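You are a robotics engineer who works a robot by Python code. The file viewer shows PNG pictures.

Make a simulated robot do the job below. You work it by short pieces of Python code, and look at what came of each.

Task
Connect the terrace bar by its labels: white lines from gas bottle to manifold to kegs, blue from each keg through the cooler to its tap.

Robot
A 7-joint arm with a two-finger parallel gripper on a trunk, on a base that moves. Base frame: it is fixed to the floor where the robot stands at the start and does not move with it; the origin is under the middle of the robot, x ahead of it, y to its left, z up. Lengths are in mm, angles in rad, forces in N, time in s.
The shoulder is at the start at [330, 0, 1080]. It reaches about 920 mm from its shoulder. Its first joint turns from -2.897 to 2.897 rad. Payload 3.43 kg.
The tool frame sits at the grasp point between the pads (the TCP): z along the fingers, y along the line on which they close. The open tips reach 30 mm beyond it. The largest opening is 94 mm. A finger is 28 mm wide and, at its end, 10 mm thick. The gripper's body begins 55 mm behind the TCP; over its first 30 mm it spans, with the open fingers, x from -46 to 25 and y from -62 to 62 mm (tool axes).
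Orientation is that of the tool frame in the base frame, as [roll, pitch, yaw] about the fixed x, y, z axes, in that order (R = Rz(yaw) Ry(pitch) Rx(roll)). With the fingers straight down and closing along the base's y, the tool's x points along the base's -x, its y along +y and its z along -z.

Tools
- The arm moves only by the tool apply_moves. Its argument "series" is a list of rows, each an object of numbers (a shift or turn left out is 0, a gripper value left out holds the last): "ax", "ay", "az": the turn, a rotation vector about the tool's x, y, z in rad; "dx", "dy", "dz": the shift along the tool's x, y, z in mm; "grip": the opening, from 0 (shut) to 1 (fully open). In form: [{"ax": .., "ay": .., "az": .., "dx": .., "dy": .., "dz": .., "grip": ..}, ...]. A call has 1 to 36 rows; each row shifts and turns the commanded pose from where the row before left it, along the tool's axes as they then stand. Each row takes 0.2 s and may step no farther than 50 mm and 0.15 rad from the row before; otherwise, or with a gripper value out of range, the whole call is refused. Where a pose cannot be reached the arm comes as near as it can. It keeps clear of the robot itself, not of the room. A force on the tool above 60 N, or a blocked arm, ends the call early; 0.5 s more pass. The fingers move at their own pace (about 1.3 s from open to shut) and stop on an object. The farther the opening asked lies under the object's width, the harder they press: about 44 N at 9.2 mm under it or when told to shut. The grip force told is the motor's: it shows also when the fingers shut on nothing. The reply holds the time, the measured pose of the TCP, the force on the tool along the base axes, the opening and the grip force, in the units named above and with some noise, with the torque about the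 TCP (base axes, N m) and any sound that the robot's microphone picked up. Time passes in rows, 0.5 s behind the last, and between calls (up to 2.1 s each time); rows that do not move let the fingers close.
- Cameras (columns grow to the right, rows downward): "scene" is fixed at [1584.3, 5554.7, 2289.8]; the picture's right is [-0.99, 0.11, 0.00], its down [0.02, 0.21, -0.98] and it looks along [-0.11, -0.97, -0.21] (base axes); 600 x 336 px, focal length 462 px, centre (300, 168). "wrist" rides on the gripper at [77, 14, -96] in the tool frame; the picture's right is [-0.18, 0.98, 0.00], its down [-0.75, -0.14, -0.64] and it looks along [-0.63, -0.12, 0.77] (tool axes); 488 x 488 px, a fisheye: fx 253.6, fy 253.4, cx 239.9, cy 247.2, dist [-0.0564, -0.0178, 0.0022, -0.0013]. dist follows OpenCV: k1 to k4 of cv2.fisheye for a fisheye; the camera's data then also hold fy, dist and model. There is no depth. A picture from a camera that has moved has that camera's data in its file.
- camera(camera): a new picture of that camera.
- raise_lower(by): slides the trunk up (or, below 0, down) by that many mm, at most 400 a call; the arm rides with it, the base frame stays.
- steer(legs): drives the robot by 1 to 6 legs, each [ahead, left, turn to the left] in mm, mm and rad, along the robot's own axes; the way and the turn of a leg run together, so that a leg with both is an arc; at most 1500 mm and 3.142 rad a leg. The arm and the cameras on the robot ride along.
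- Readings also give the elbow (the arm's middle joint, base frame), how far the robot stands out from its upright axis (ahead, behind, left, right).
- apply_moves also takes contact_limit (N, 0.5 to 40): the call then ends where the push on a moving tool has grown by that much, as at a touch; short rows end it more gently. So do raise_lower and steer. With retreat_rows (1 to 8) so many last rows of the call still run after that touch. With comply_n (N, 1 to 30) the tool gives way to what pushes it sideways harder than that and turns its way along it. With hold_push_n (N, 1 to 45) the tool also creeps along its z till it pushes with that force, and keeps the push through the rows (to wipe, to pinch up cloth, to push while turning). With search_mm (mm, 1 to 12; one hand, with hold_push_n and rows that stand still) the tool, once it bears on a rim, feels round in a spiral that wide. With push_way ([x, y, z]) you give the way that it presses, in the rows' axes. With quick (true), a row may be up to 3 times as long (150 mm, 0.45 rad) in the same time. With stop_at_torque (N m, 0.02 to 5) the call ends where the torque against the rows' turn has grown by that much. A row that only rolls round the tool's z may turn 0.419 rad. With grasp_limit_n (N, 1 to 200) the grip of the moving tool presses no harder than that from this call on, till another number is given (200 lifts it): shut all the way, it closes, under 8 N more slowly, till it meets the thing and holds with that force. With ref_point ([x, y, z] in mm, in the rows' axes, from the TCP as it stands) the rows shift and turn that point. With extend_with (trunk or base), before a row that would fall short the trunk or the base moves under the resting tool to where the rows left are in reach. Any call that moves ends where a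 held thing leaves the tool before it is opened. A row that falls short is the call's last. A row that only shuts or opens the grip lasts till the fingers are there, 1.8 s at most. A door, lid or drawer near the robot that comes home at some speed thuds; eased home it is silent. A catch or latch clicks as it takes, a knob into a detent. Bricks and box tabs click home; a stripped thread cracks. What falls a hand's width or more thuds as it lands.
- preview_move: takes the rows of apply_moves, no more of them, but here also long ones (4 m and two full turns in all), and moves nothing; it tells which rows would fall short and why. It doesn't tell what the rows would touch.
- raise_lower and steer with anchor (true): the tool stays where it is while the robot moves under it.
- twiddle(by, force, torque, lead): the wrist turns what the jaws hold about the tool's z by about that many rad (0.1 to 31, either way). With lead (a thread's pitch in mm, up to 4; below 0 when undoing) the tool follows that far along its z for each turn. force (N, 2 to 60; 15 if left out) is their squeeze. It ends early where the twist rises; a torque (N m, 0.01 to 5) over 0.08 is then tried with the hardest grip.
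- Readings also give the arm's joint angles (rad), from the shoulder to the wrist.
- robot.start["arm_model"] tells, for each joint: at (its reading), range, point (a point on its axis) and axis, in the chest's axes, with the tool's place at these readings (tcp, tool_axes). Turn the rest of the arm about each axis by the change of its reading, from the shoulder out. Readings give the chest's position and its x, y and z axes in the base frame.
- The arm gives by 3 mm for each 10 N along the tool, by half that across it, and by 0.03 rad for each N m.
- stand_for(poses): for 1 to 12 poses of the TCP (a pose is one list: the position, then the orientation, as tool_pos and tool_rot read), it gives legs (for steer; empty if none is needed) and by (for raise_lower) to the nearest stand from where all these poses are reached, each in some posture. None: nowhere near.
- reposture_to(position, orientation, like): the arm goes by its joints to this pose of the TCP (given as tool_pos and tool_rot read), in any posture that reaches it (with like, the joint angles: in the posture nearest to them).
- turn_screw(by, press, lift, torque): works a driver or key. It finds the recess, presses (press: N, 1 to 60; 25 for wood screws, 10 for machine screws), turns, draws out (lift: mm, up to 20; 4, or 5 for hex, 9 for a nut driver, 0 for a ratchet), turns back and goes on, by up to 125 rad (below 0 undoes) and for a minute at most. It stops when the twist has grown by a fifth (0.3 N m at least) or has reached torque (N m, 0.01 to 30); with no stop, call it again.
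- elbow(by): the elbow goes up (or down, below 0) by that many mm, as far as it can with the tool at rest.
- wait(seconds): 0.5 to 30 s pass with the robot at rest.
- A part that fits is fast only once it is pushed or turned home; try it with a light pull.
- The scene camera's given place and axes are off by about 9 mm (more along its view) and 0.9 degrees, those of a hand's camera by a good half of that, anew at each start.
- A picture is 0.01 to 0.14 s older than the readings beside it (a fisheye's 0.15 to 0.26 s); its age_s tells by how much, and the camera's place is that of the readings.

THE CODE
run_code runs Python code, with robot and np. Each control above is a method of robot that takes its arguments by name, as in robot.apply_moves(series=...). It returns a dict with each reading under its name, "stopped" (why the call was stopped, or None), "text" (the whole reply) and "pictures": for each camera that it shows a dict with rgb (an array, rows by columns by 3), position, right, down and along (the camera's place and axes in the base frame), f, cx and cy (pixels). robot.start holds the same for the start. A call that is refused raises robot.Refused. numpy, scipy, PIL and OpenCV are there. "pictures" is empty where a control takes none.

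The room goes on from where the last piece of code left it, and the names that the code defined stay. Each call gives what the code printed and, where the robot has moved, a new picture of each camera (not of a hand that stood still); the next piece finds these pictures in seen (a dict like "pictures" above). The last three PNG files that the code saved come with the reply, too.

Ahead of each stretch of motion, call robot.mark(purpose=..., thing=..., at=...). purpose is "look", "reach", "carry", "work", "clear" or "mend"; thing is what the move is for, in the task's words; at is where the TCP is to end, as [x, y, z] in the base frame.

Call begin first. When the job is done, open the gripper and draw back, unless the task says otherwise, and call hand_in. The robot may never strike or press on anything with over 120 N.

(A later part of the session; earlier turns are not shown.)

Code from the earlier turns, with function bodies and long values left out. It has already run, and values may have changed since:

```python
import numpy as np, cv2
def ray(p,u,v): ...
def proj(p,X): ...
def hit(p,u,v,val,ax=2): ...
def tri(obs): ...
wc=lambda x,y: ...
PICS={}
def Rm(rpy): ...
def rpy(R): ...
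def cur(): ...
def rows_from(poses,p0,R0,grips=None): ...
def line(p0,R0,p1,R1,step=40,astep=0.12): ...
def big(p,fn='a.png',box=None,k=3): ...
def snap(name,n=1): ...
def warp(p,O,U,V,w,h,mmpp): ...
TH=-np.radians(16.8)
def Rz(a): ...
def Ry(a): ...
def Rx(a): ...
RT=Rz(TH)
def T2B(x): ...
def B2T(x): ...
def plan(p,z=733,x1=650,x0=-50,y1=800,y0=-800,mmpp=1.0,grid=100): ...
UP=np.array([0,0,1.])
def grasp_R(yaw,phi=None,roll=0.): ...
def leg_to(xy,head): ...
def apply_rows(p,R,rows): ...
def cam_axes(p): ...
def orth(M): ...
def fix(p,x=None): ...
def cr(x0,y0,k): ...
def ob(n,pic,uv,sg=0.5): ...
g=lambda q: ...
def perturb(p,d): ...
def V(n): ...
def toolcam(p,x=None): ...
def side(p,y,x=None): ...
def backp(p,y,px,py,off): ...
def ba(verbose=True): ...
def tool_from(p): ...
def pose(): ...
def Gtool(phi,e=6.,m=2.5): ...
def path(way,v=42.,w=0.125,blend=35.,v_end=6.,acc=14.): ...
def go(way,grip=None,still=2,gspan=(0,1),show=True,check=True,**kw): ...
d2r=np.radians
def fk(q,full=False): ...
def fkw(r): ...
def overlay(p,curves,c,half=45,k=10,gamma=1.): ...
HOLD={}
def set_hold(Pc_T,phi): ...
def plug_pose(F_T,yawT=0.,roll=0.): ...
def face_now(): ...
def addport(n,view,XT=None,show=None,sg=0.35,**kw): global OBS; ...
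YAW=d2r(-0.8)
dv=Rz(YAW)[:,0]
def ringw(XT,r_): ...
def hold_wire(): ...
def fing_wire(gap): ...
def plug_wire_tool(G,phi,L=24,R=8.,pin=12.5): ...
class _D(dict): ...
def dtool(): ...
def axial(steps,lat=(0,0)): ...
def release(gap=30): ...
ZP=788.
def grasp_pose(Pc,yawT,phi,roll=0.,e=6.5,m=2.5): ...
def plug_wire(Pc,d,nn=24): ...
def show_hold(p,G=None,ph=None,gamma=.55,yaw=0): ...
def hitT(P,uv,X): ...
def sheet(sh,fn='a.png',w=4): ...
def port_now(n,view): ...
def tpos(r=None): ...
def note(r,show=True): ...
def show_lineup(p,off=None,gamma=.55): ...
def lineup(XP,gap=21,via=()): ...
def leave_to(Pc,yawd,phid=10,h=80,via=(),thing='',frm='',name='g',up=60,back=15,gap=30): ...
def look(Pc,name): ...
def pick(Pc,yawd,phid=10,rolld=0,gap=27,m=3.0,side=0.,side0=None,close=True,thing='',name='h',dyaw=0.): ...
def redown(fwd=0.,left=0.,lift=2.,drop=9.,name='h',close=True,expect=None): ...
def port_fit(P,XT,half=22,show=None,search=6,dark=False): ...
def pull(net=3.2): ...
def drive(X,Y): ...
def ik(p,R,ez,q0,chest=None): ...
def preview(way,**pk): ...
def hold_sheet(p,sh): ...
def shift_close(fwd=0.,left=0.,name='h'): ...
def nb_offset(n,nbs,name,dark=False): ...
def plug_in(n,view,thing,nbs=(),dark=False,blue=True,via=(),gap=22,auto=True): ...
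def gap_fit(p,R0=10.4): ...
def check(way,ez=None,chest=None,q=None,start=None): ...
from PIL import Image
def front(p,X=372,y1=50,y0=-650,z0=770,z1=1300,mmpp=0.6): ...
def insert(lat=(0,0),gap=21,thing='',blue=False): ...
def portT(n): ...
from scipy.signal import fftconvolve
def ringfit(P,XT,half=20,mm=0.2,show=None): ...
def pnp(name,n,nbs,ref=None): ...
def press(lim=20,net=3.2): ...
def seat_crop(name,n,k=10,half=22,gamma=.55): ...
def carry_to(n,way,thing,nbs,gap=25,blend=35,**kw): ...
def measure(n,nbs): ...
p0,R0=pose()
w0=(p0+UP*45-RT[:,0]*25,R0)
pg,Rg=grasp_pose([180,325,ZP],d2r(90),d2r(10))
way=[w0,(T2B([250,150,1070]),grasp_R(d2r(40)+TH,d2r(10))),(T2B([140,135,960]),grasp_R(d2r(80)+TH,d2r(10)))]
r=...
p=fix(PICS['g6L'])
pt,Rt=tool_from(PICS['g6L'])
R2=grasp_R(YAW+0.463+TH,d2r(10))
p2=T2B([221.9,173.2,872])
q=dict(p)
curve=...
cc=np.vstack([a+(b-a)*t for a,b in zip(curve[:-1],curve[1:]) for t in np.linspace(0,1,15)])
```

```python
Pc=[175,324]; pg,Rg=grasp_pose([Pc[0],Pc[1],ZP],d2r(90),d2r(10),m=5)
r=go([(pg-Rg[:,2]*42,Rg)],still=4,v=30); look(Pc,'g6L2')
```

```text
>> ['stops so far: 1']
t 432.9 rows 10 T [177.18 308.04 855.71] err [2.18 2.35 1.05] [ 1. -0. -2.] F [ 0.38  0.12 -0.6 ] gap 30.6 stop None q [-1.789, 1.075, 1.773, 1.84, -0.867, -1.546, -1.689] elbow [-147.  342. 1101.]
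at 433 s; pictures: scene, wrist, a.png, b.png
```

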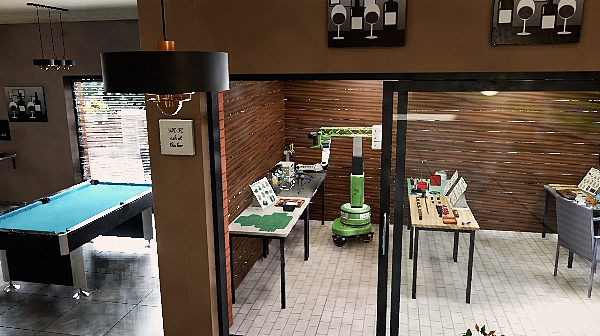

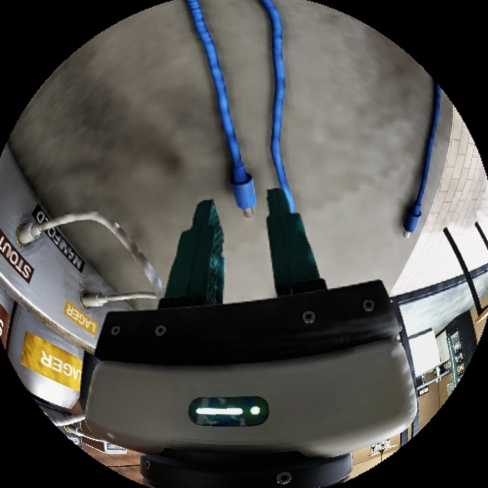

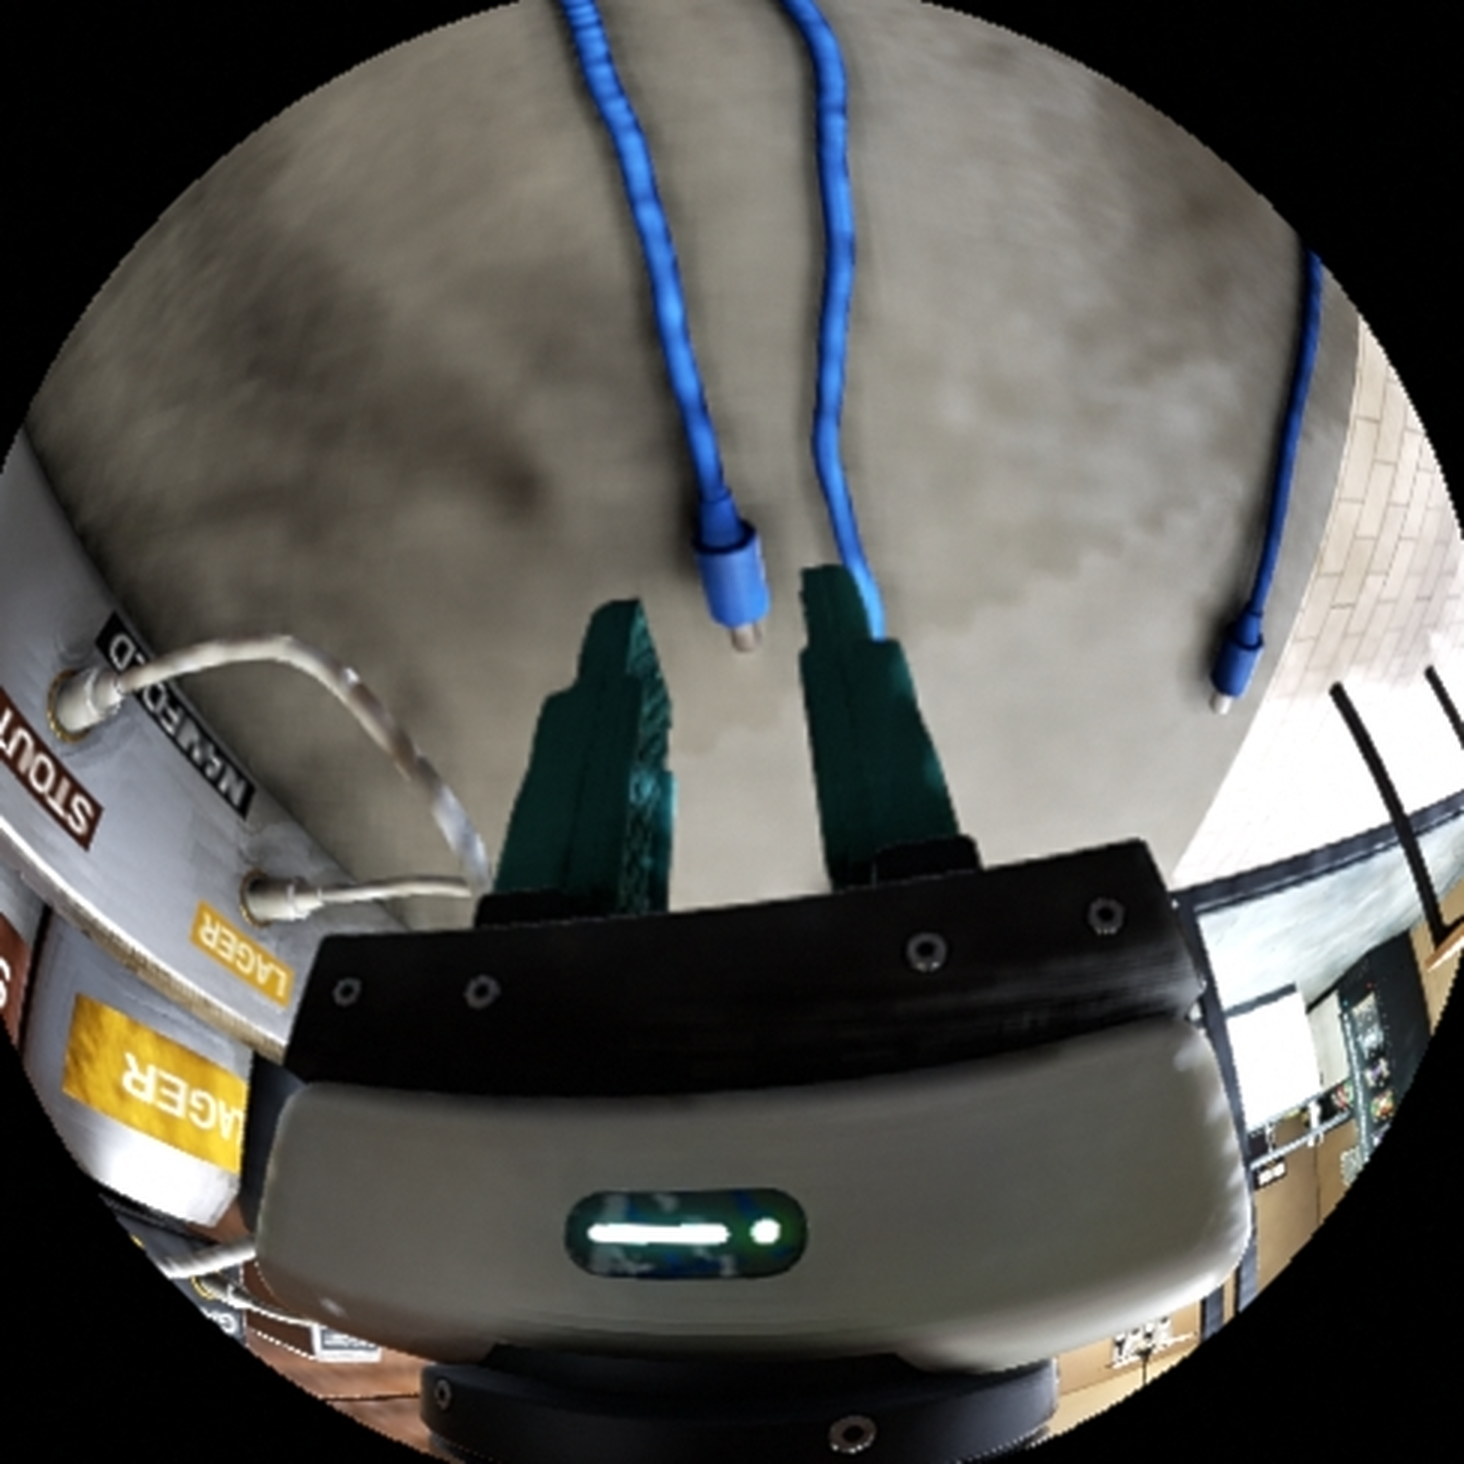

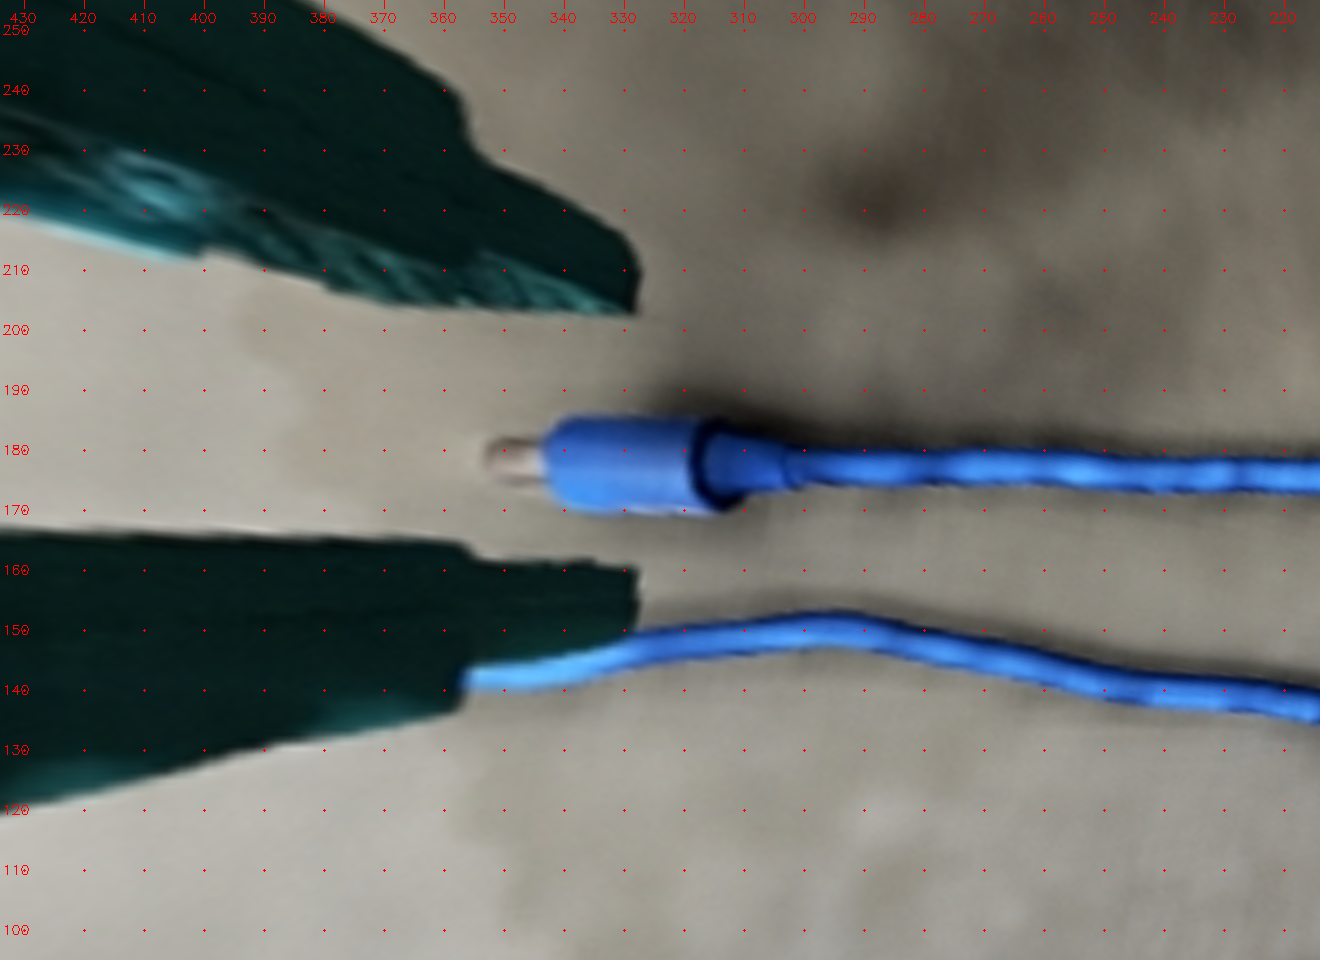

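```python
pick([177.4,326.2],89,phid=10,gap=25,m=5.8,side=-0.5,thing='blue line (lager keg), left plug',name='h6L')
```

```text
>> ['stops so far: 1', 'stopped in row 10']
touch True off plan [-1.97 -2.15  0.64] F [-0.84 -0.67  1.8 ]
t 437.7 T [175.51 312.36 811.9 ] F [-0.71  0.62  0.6 ] gap 13.4 43.8 ['stops so far: 1']
at 438 s; pictures: scene, wrist, a.png
```

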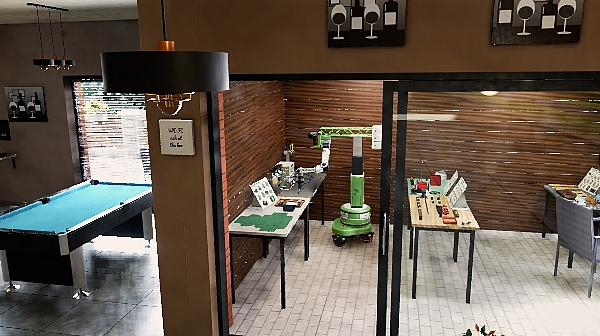

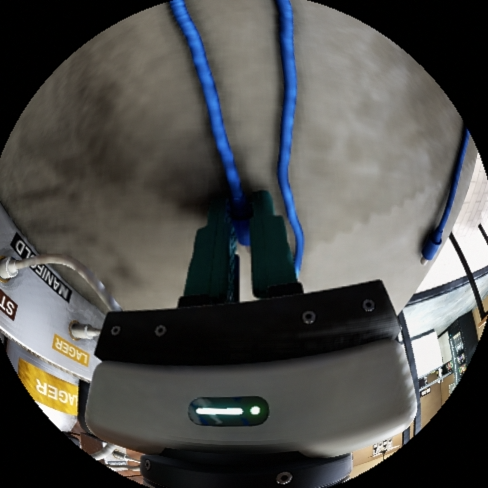

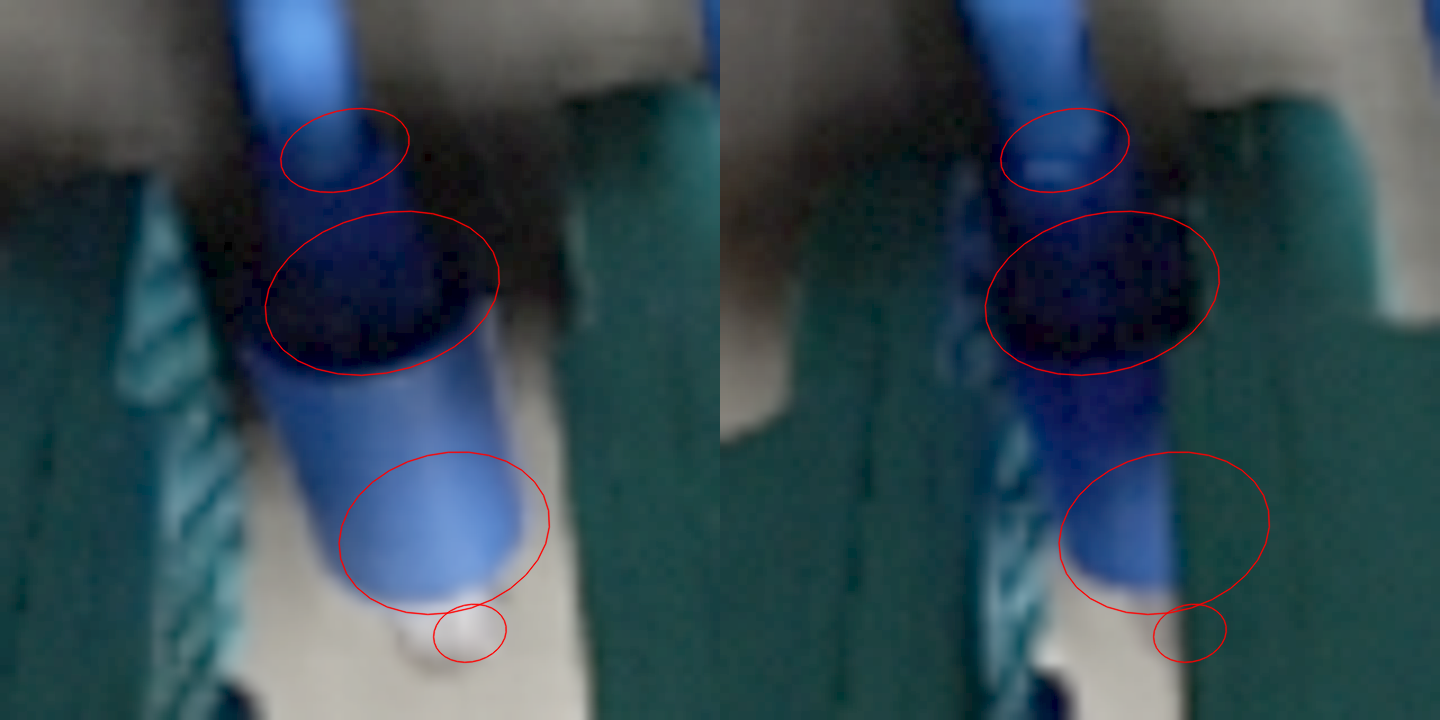

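```python
HOLD.update(G=Gtool(d2r(10),7,3.6),phi=d2r(10),light=False); ZB=0.3
p0,R0=pose()
way=[(p0+UP*50-RT[:,0]*22,R0),plug_pose([150,400,990],d2r(75)),plug_pose([290,420,1042],d2r(28))]
check(way+[plug_pose(portT('lagOUT'),YAW)])
o,off=carry_to('lagOUT',way,'blue line to lager keg OUT',['stoOUT','stoGAS','lagGAS','bottle'],blend=45)
```

```text
margins [ 0.94  1.14  0.77  0.6   1.97 -0.06  1.37] err 4.7 end q [-0.59  0.98 -0.33  1.1   0.16 -1.92  0.87] elbow x max 154.0 end [ 154.  210. 1107.]
  >> ['stops so far: 1']
t 442.4 rows 23 T [ 411.61  404.39 1024.99] err [-0.77 -2.96 -2.52] [-4. -3. -5.] F [-0.67 -0.2  -0.2 ] gap 13.4 stop None q [-1.222, 1.401, 1.435, 0.979, -1.403, -1.415, 0.278] elbow [  49.  349. 1226.]
  stoOUT [-0.  -1.6 -1.8] 0.069
  stoGAS [-0.  -0.6 -1.8] 0.088
  lagGAS [ 0.   0.6 -2. ] 0.112
  bottle [ 0.   1.4 -2. ] 0.055
shift [-1.2  0.2 -1. ] sd [0.3 0.3 0.3] res [ 0.2 -0.  -0.2 -0.  -0.   0.1  0.1 -0. ] => gap,left,up [24.38  3.47  1.33]
between the fingers: left,up [3.25 2.25]
at 442 s; pictures: scene, wrist, c.png, a.png, b.png
```

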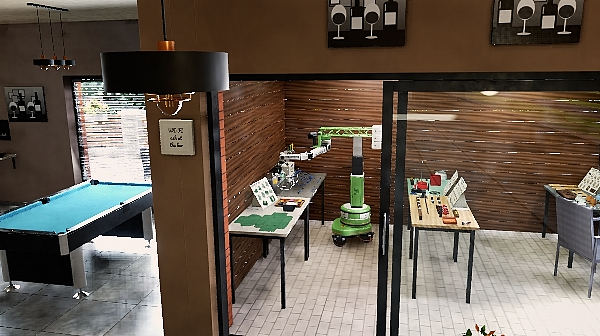

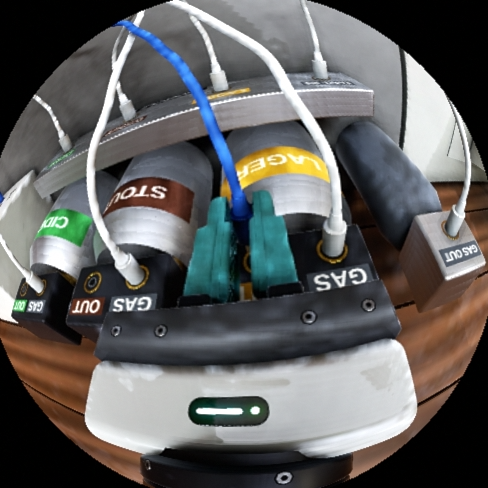

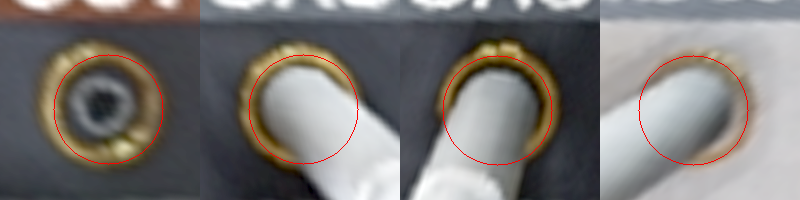

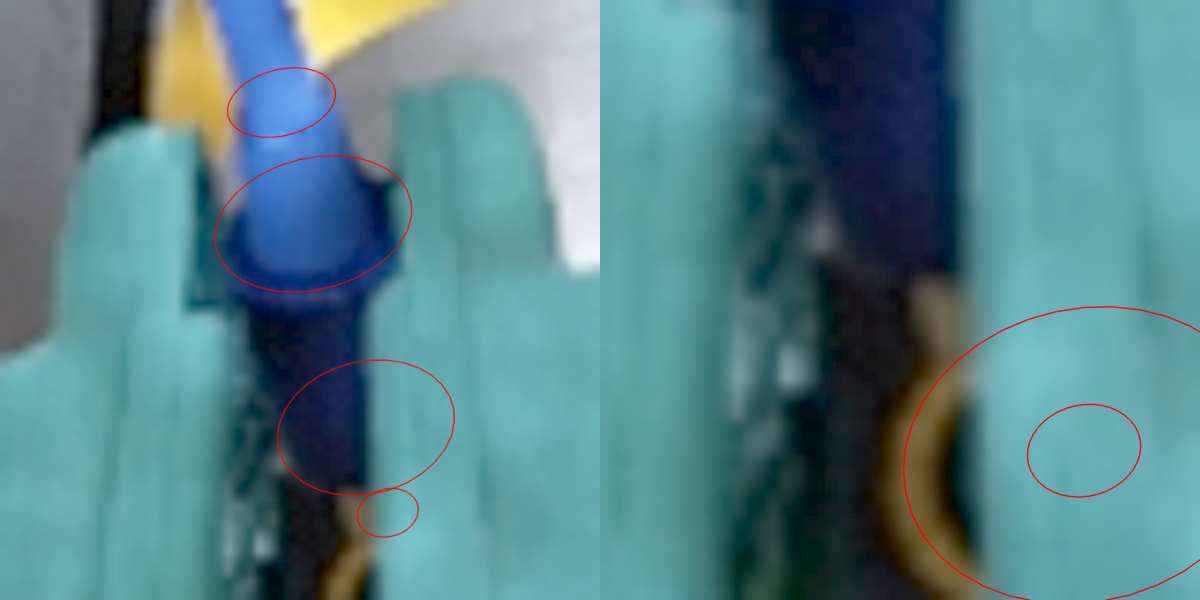

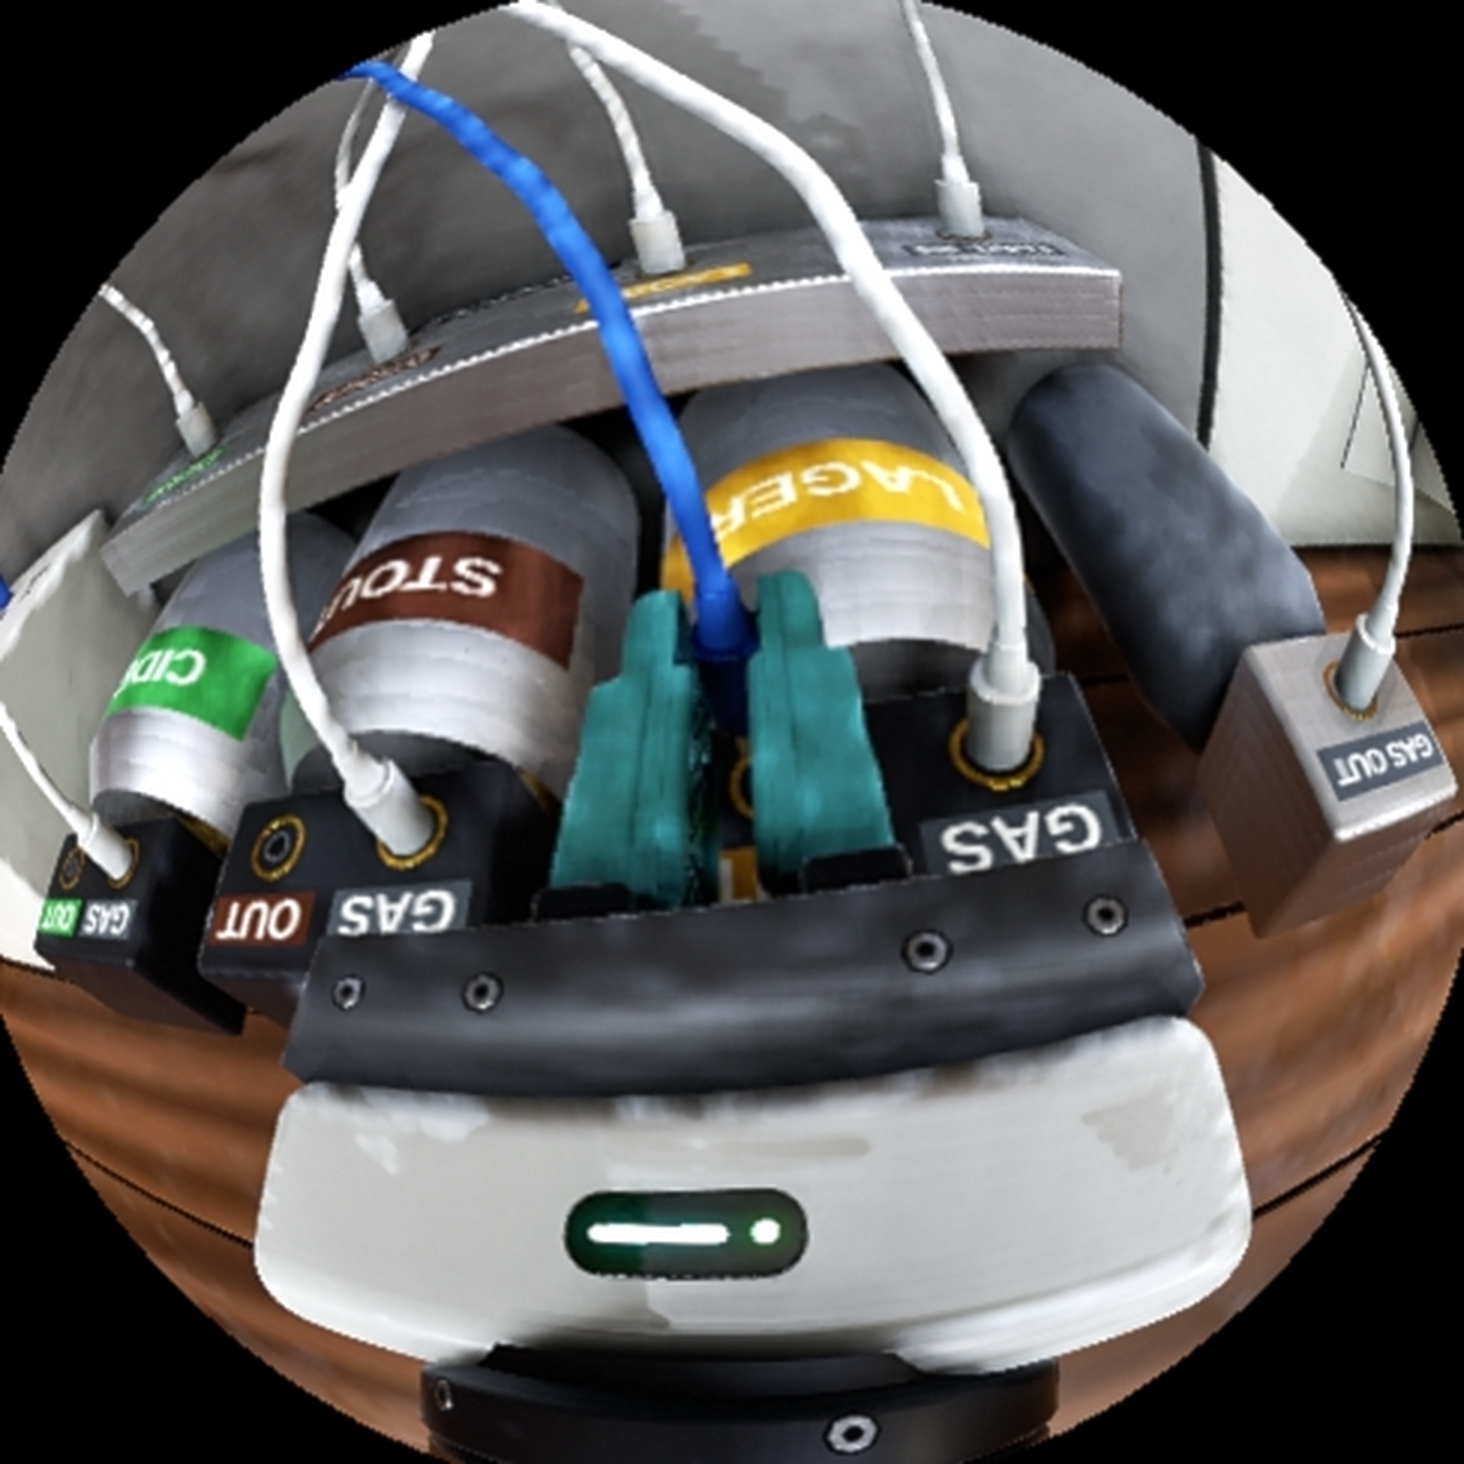

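```python
def ringfit(P,XT,half=20,mm=0.2,show=None):
    n_=int(2*half/mm); left=np.array([-dv[1],dv[0],0])
    im=warp(P,T2B(XT+left*half+UP*half),-(RT@left),-UP,n_,n_,mm).astype(float)
    g=np.clip((im[...,0]-im[...,2])/(im.sum(2)+160),0,1)
    yy,xx=np.mgrid[-80:81,-80:81]*mm; rr=np.hypot(xx,yy); k=np.exp(-((rr-11.6)/0.9)**2); k2=np.exp(-((rr-8.6)/0.8)**2)+np.exp(-((rr-14.6)/0.6)**2)
    s=fftconvolve(g,k/k.sum()-0.5*k2/k2.sum(),'same'); c=n_//2; w=int(6/mm); sub=s[c-w:c+w,c-w:c+w]; i,j=np.unravel_index(sub.argmax(),sub.shape); i+=c-w; j+=c-w
    X=XT+left*(half-j*mm)+UP*(half-i*mm)
    if show is not None:
        v=(255*(im/255)**.6).astype(np.uint8).copy(); cv2.circle(v,(int(j),int(i)),int(11.6/mm),(255,0,0),1); show.append(v)
    return X,sub.max()
nbs=['stoOUT','stoGAS','lagGAS','bottle']
o=pnp('i_lagOUT','lagOUT',nbs)
def close_in(o,n,nbs,thing,to=17.):
    p0,R0=pose(); robot.mark(purpose='carry',thing=thing,at=list(p0+R0@dtool()*o[0]))
    L=o[0]-to; rows=axial([L*.4],(o[1]*.6,o[2]*.6))+axial([L*.35],(o[1]*.4,o[2]*.4))+axial([L*.25])+[{'dx':0.}]*3
    note(robot.apply_moves(series=rows)); return measure(n,nbs)
o,off=close_in(o,'lagOUT',nbs,'blue line to lager keg OUT')
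```

```text
stoOUT [-0.  -0.4 -1. ] 0.09
  stoGAS [-0.  -0.8 -2. ] 0.086
  lagGAS [ 0.   0.8 -2.4] 0.095
  bottle [ 0.   2.  -2.2] 0.046
shift [-1.3  0.4 -1. ] sd [0.3 0.3 0.3] res [-0.2 -0.5  0.2  0.3  0.   0.3 -0.  -0.2] => gap,left,up [24.32  3.59  1.31]
t 443.7 T [ 418.88  407.56 1025.9 ] F [-0.19 -0.06 -0.7 ] gap 13.4 43.7 ['stops so far: 1']
  stoOUT [0. 0. 1.] 0.08
  stoGAS [-0.  -0.8 -0.2] 0.081
  lagGAS [-0.  -0.2 -0.4] 0.087
  bottle [ 0.   0.8 -0.2] 0.044
shift [-0.5 -0.3  0.4] sd [0.3 0.2 0.3] res [-0.2 -0.6  0.1  0.4  0.1  0.3 -0.2 -0.2] => gap,left,up [16.12 -0.35 -0.45]
between the fingers: left,up [-0.25  0.75]
at 444 s; pictures: scene, wrist, c.png, a.png, b.png
```

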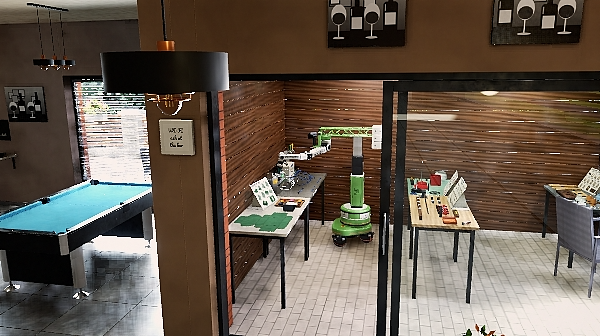

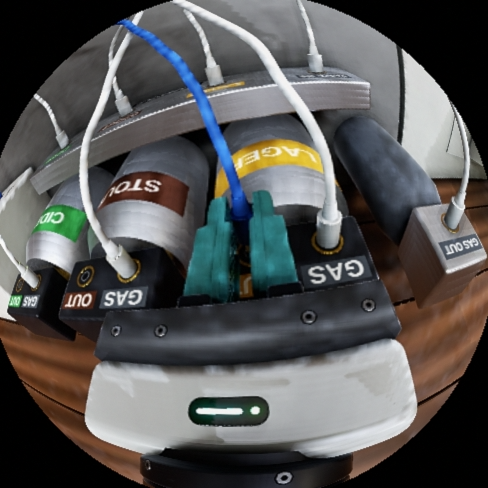

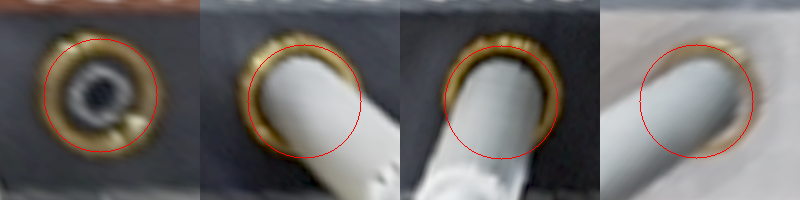

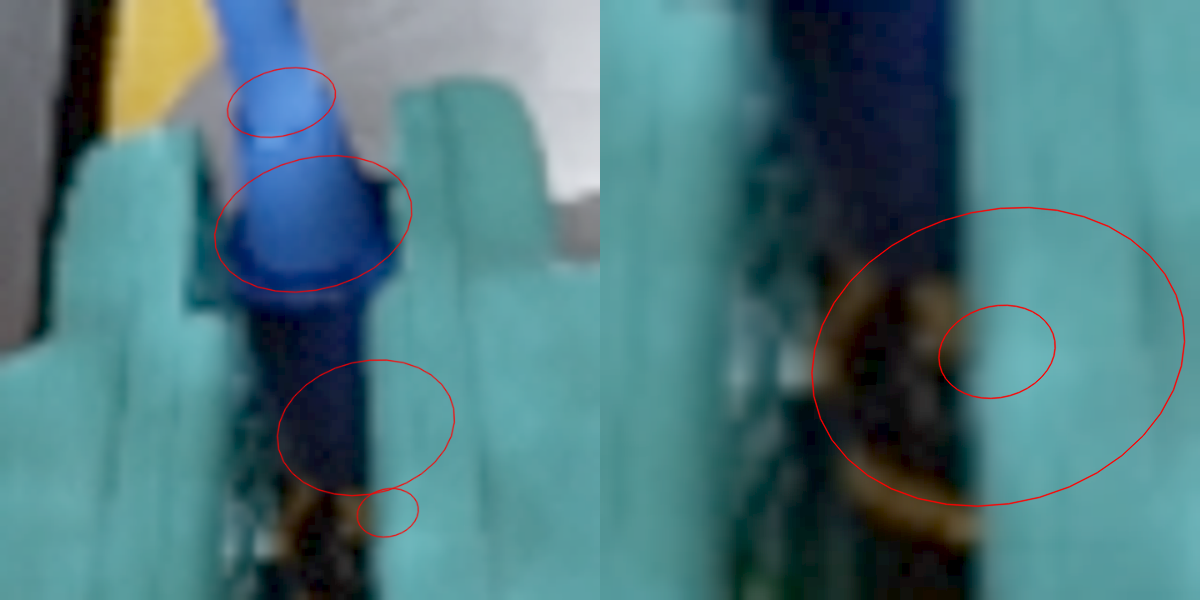

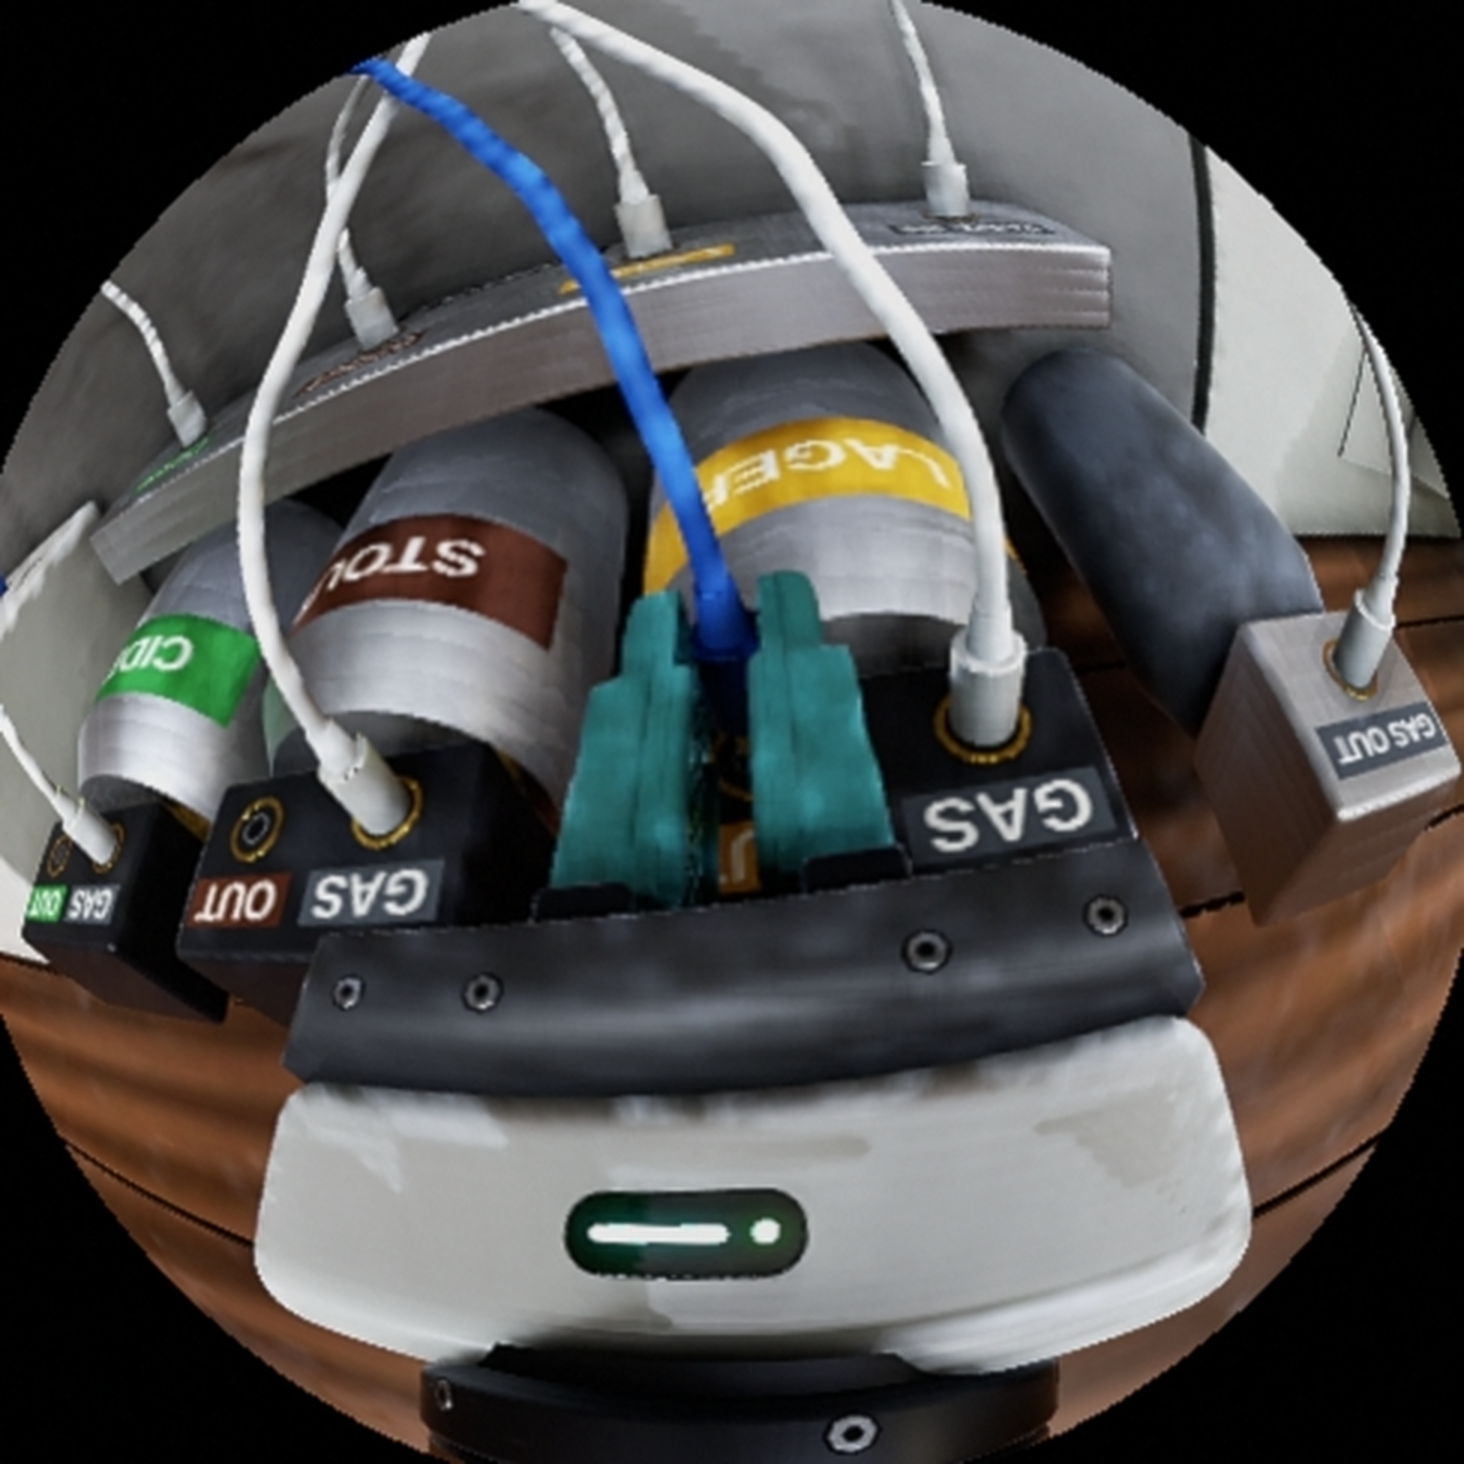

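```python
def insert2(lat,gap,thing):
    p0,R0=pose(); a=tpos(); HOLD['a']=a
    robot.mark(purpose='work',thing=thing,at=list(p0+R0@dtool()*gap))
    r=note(robot.apply_moves(series=axial([0.8]+[1.7]*6,lat),contact_limit=17)); adv=(tpos()-a)@dv; print('advance',round(adv,1))
    if r['stopped'] and adv<gap-11.5: print('MISS?'); return False
    return press(35,4.)
print(insert2((-0.1,0.7),o[0],'blue line into lager keg OUT'))
```

```text
t 445.5 T [ 430.07  407.18 1026.3 ] F [-5.2  -2.51 -3.1 ] gap 13.4 43.9 ['stops so far: 1']
advance 11.2
t 448.6 T [ 436.48  407.03 1027.8 ] F [-8.18 -1.63  3.2 ] gap 13.4 43.7 ['heard: snap', 'stops so far: 1', 'stopped in row 13']
advance [17.6 -0.5  1.9]
t 450.4 T [ 436.2   406.94 1027.5 ] F [ 0.14 -0.48  1.4 ] gap 13.4 44.0 ['stops so far: 1', 'stopped in row 6:']
pull 8.0 moved -0.3
True
at 450 s; pictures: scene, wrist, b.png
```

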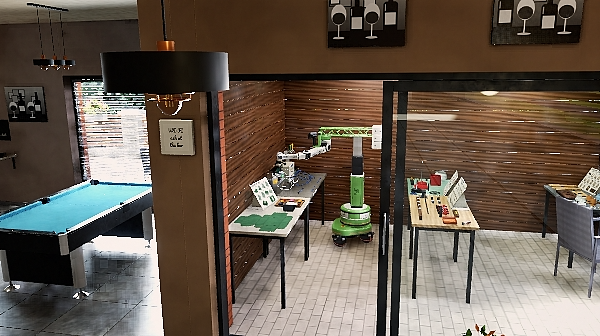

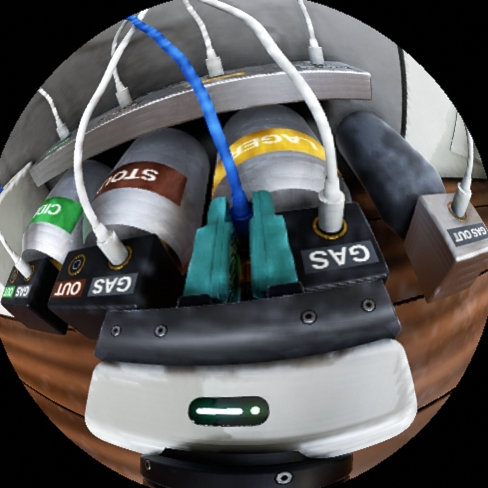

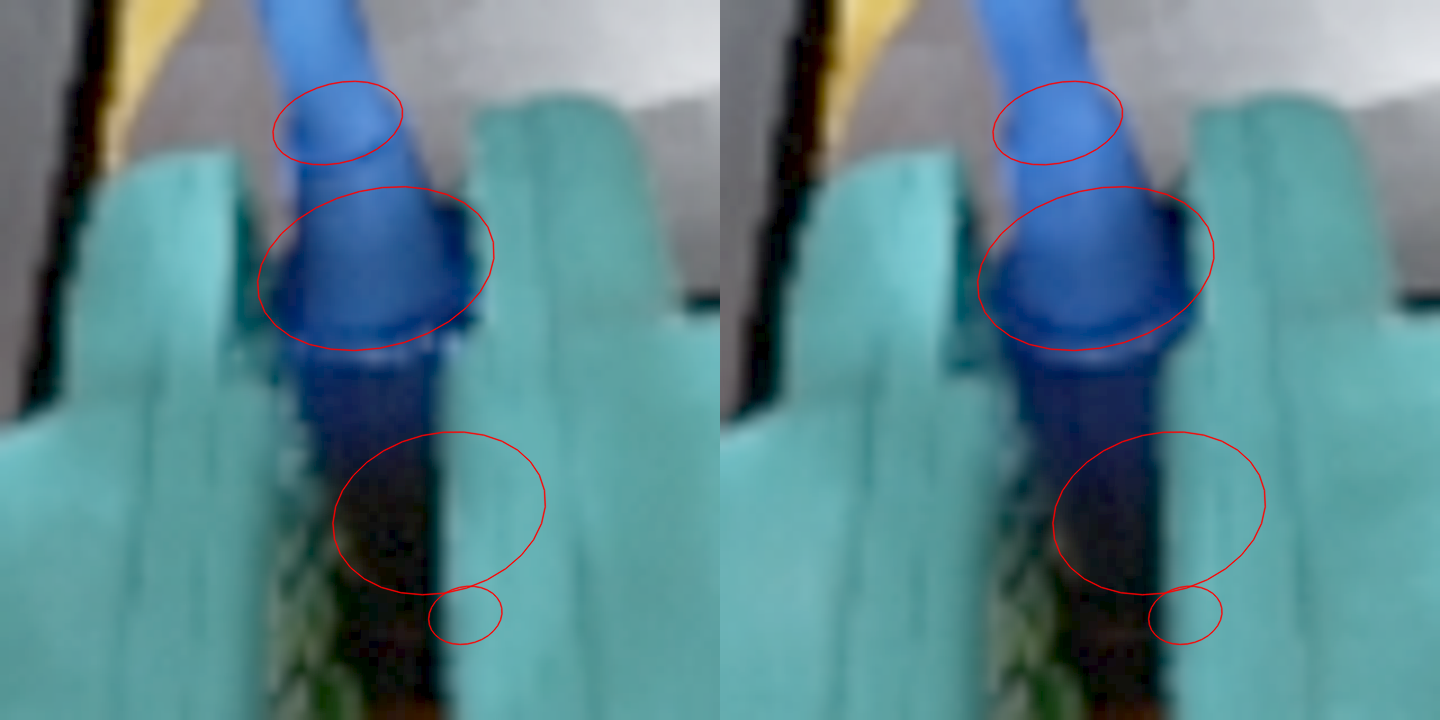

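```python
def scene_crop(pts={}):
    ps=[robot.camera(camera='scene')['pictures']['scene'] for _ in range(4)]; sc=ps[-1]; rgb=np.mean([q['rgb'] for q in ps],0).astype(np.uint8)
    crop=np.array(Image.fromarray(rgb[150:200,275:345]).resize((1400,1000),Image.BICUBIC))
    for X in(0,100,200,300):
        for y in(-300,-100,100,300,500):
            uv=proj(sc,T2B([X,y,785])).ravel(); c=(int((uv[0]-275+.5)*20+70),int((uv[1]-150+.5)*20-28)); cv2.circle(crop,c,3,(255,0,0),-1); cv2.putText(crop,'%d,%d'%(X,y),(c[0]+4,c[1]-4),0,0.4,(255,255,0),1)
    Image.fromarray(crop).save('a.png')
scene_crop()
```

```text
at 450 s; pictures: a.png
```

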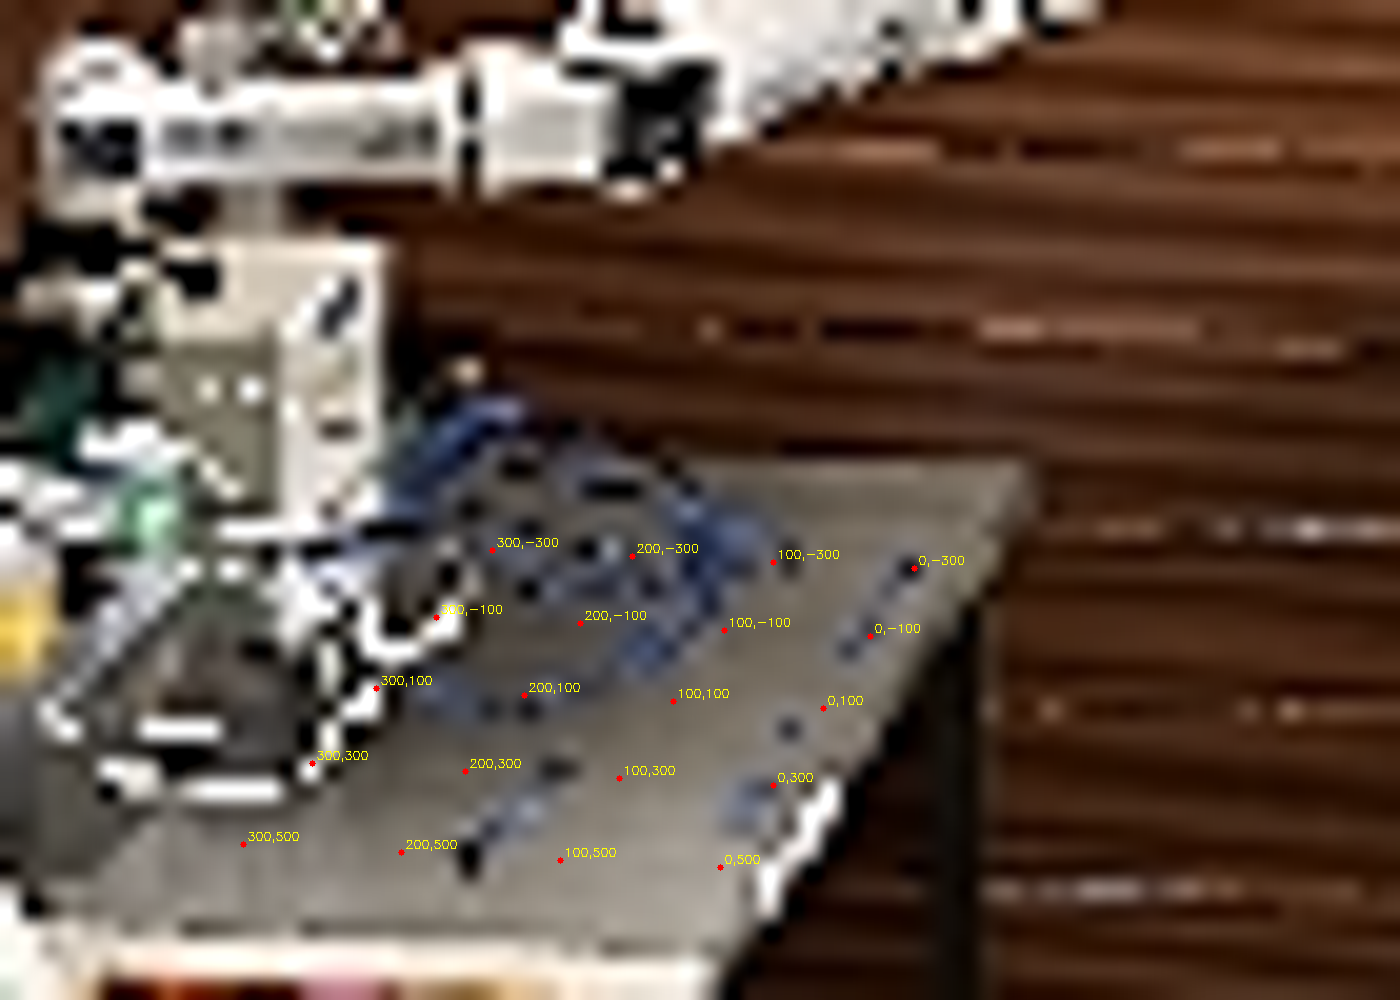

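```python
Pc=[138,-35]
via=[(T2B([240,340,1065]),grasp_R(d2r(-25)+TH,d2r(12))),(T2B([135,160,985]),grasp_R(d2r(-70)+TH,d2r(18)))]
pg,Rg=grasp_pose([Pc[0],Pc[1],ZP],d2r(-100),d2r(23)); p0,R0=pose()
way=[(p0+UP*42-RT[:,0]*25,R0)]+via+[(pg-Rg[:,2]*85,Rg)]
q=check(way,ez=-80); print(preview(way))
leave_to(Pc,-100,phid=23,h=85,via=via,thing='blue line (lager keg), free plug',frm='blue line in lager keg OUT',name='g6R',up=42,back=25)
```

```text
margins [1.01 0.75 0.39 0.33 1.34 0.35 2.06] err 0.0 end q [-1.31  1.41  2.18  2.14 -1.43 -0.91  0.94] elbow x max 79.0 end [  14.  360. 1205.]
(19, 'every row is in reach')
  >> ['stops so far: 1']
  >> ['stops so far: 1']
t 456.0 rows 23 T [147.91  13.34 892.24] err [ 1.68  1.66 -0.2 ] [ 0.  6. -1.] F [ 0.37 -0.2   0.2 ] gap 30.3 stop None q [-1.593, 0.956, 1.934, 2.136, -1.237, -1.457, 1.117] elbow [ -82.  311. 1062.]
at 456 s; pictures: scene, wrist, a.png, b.png
```

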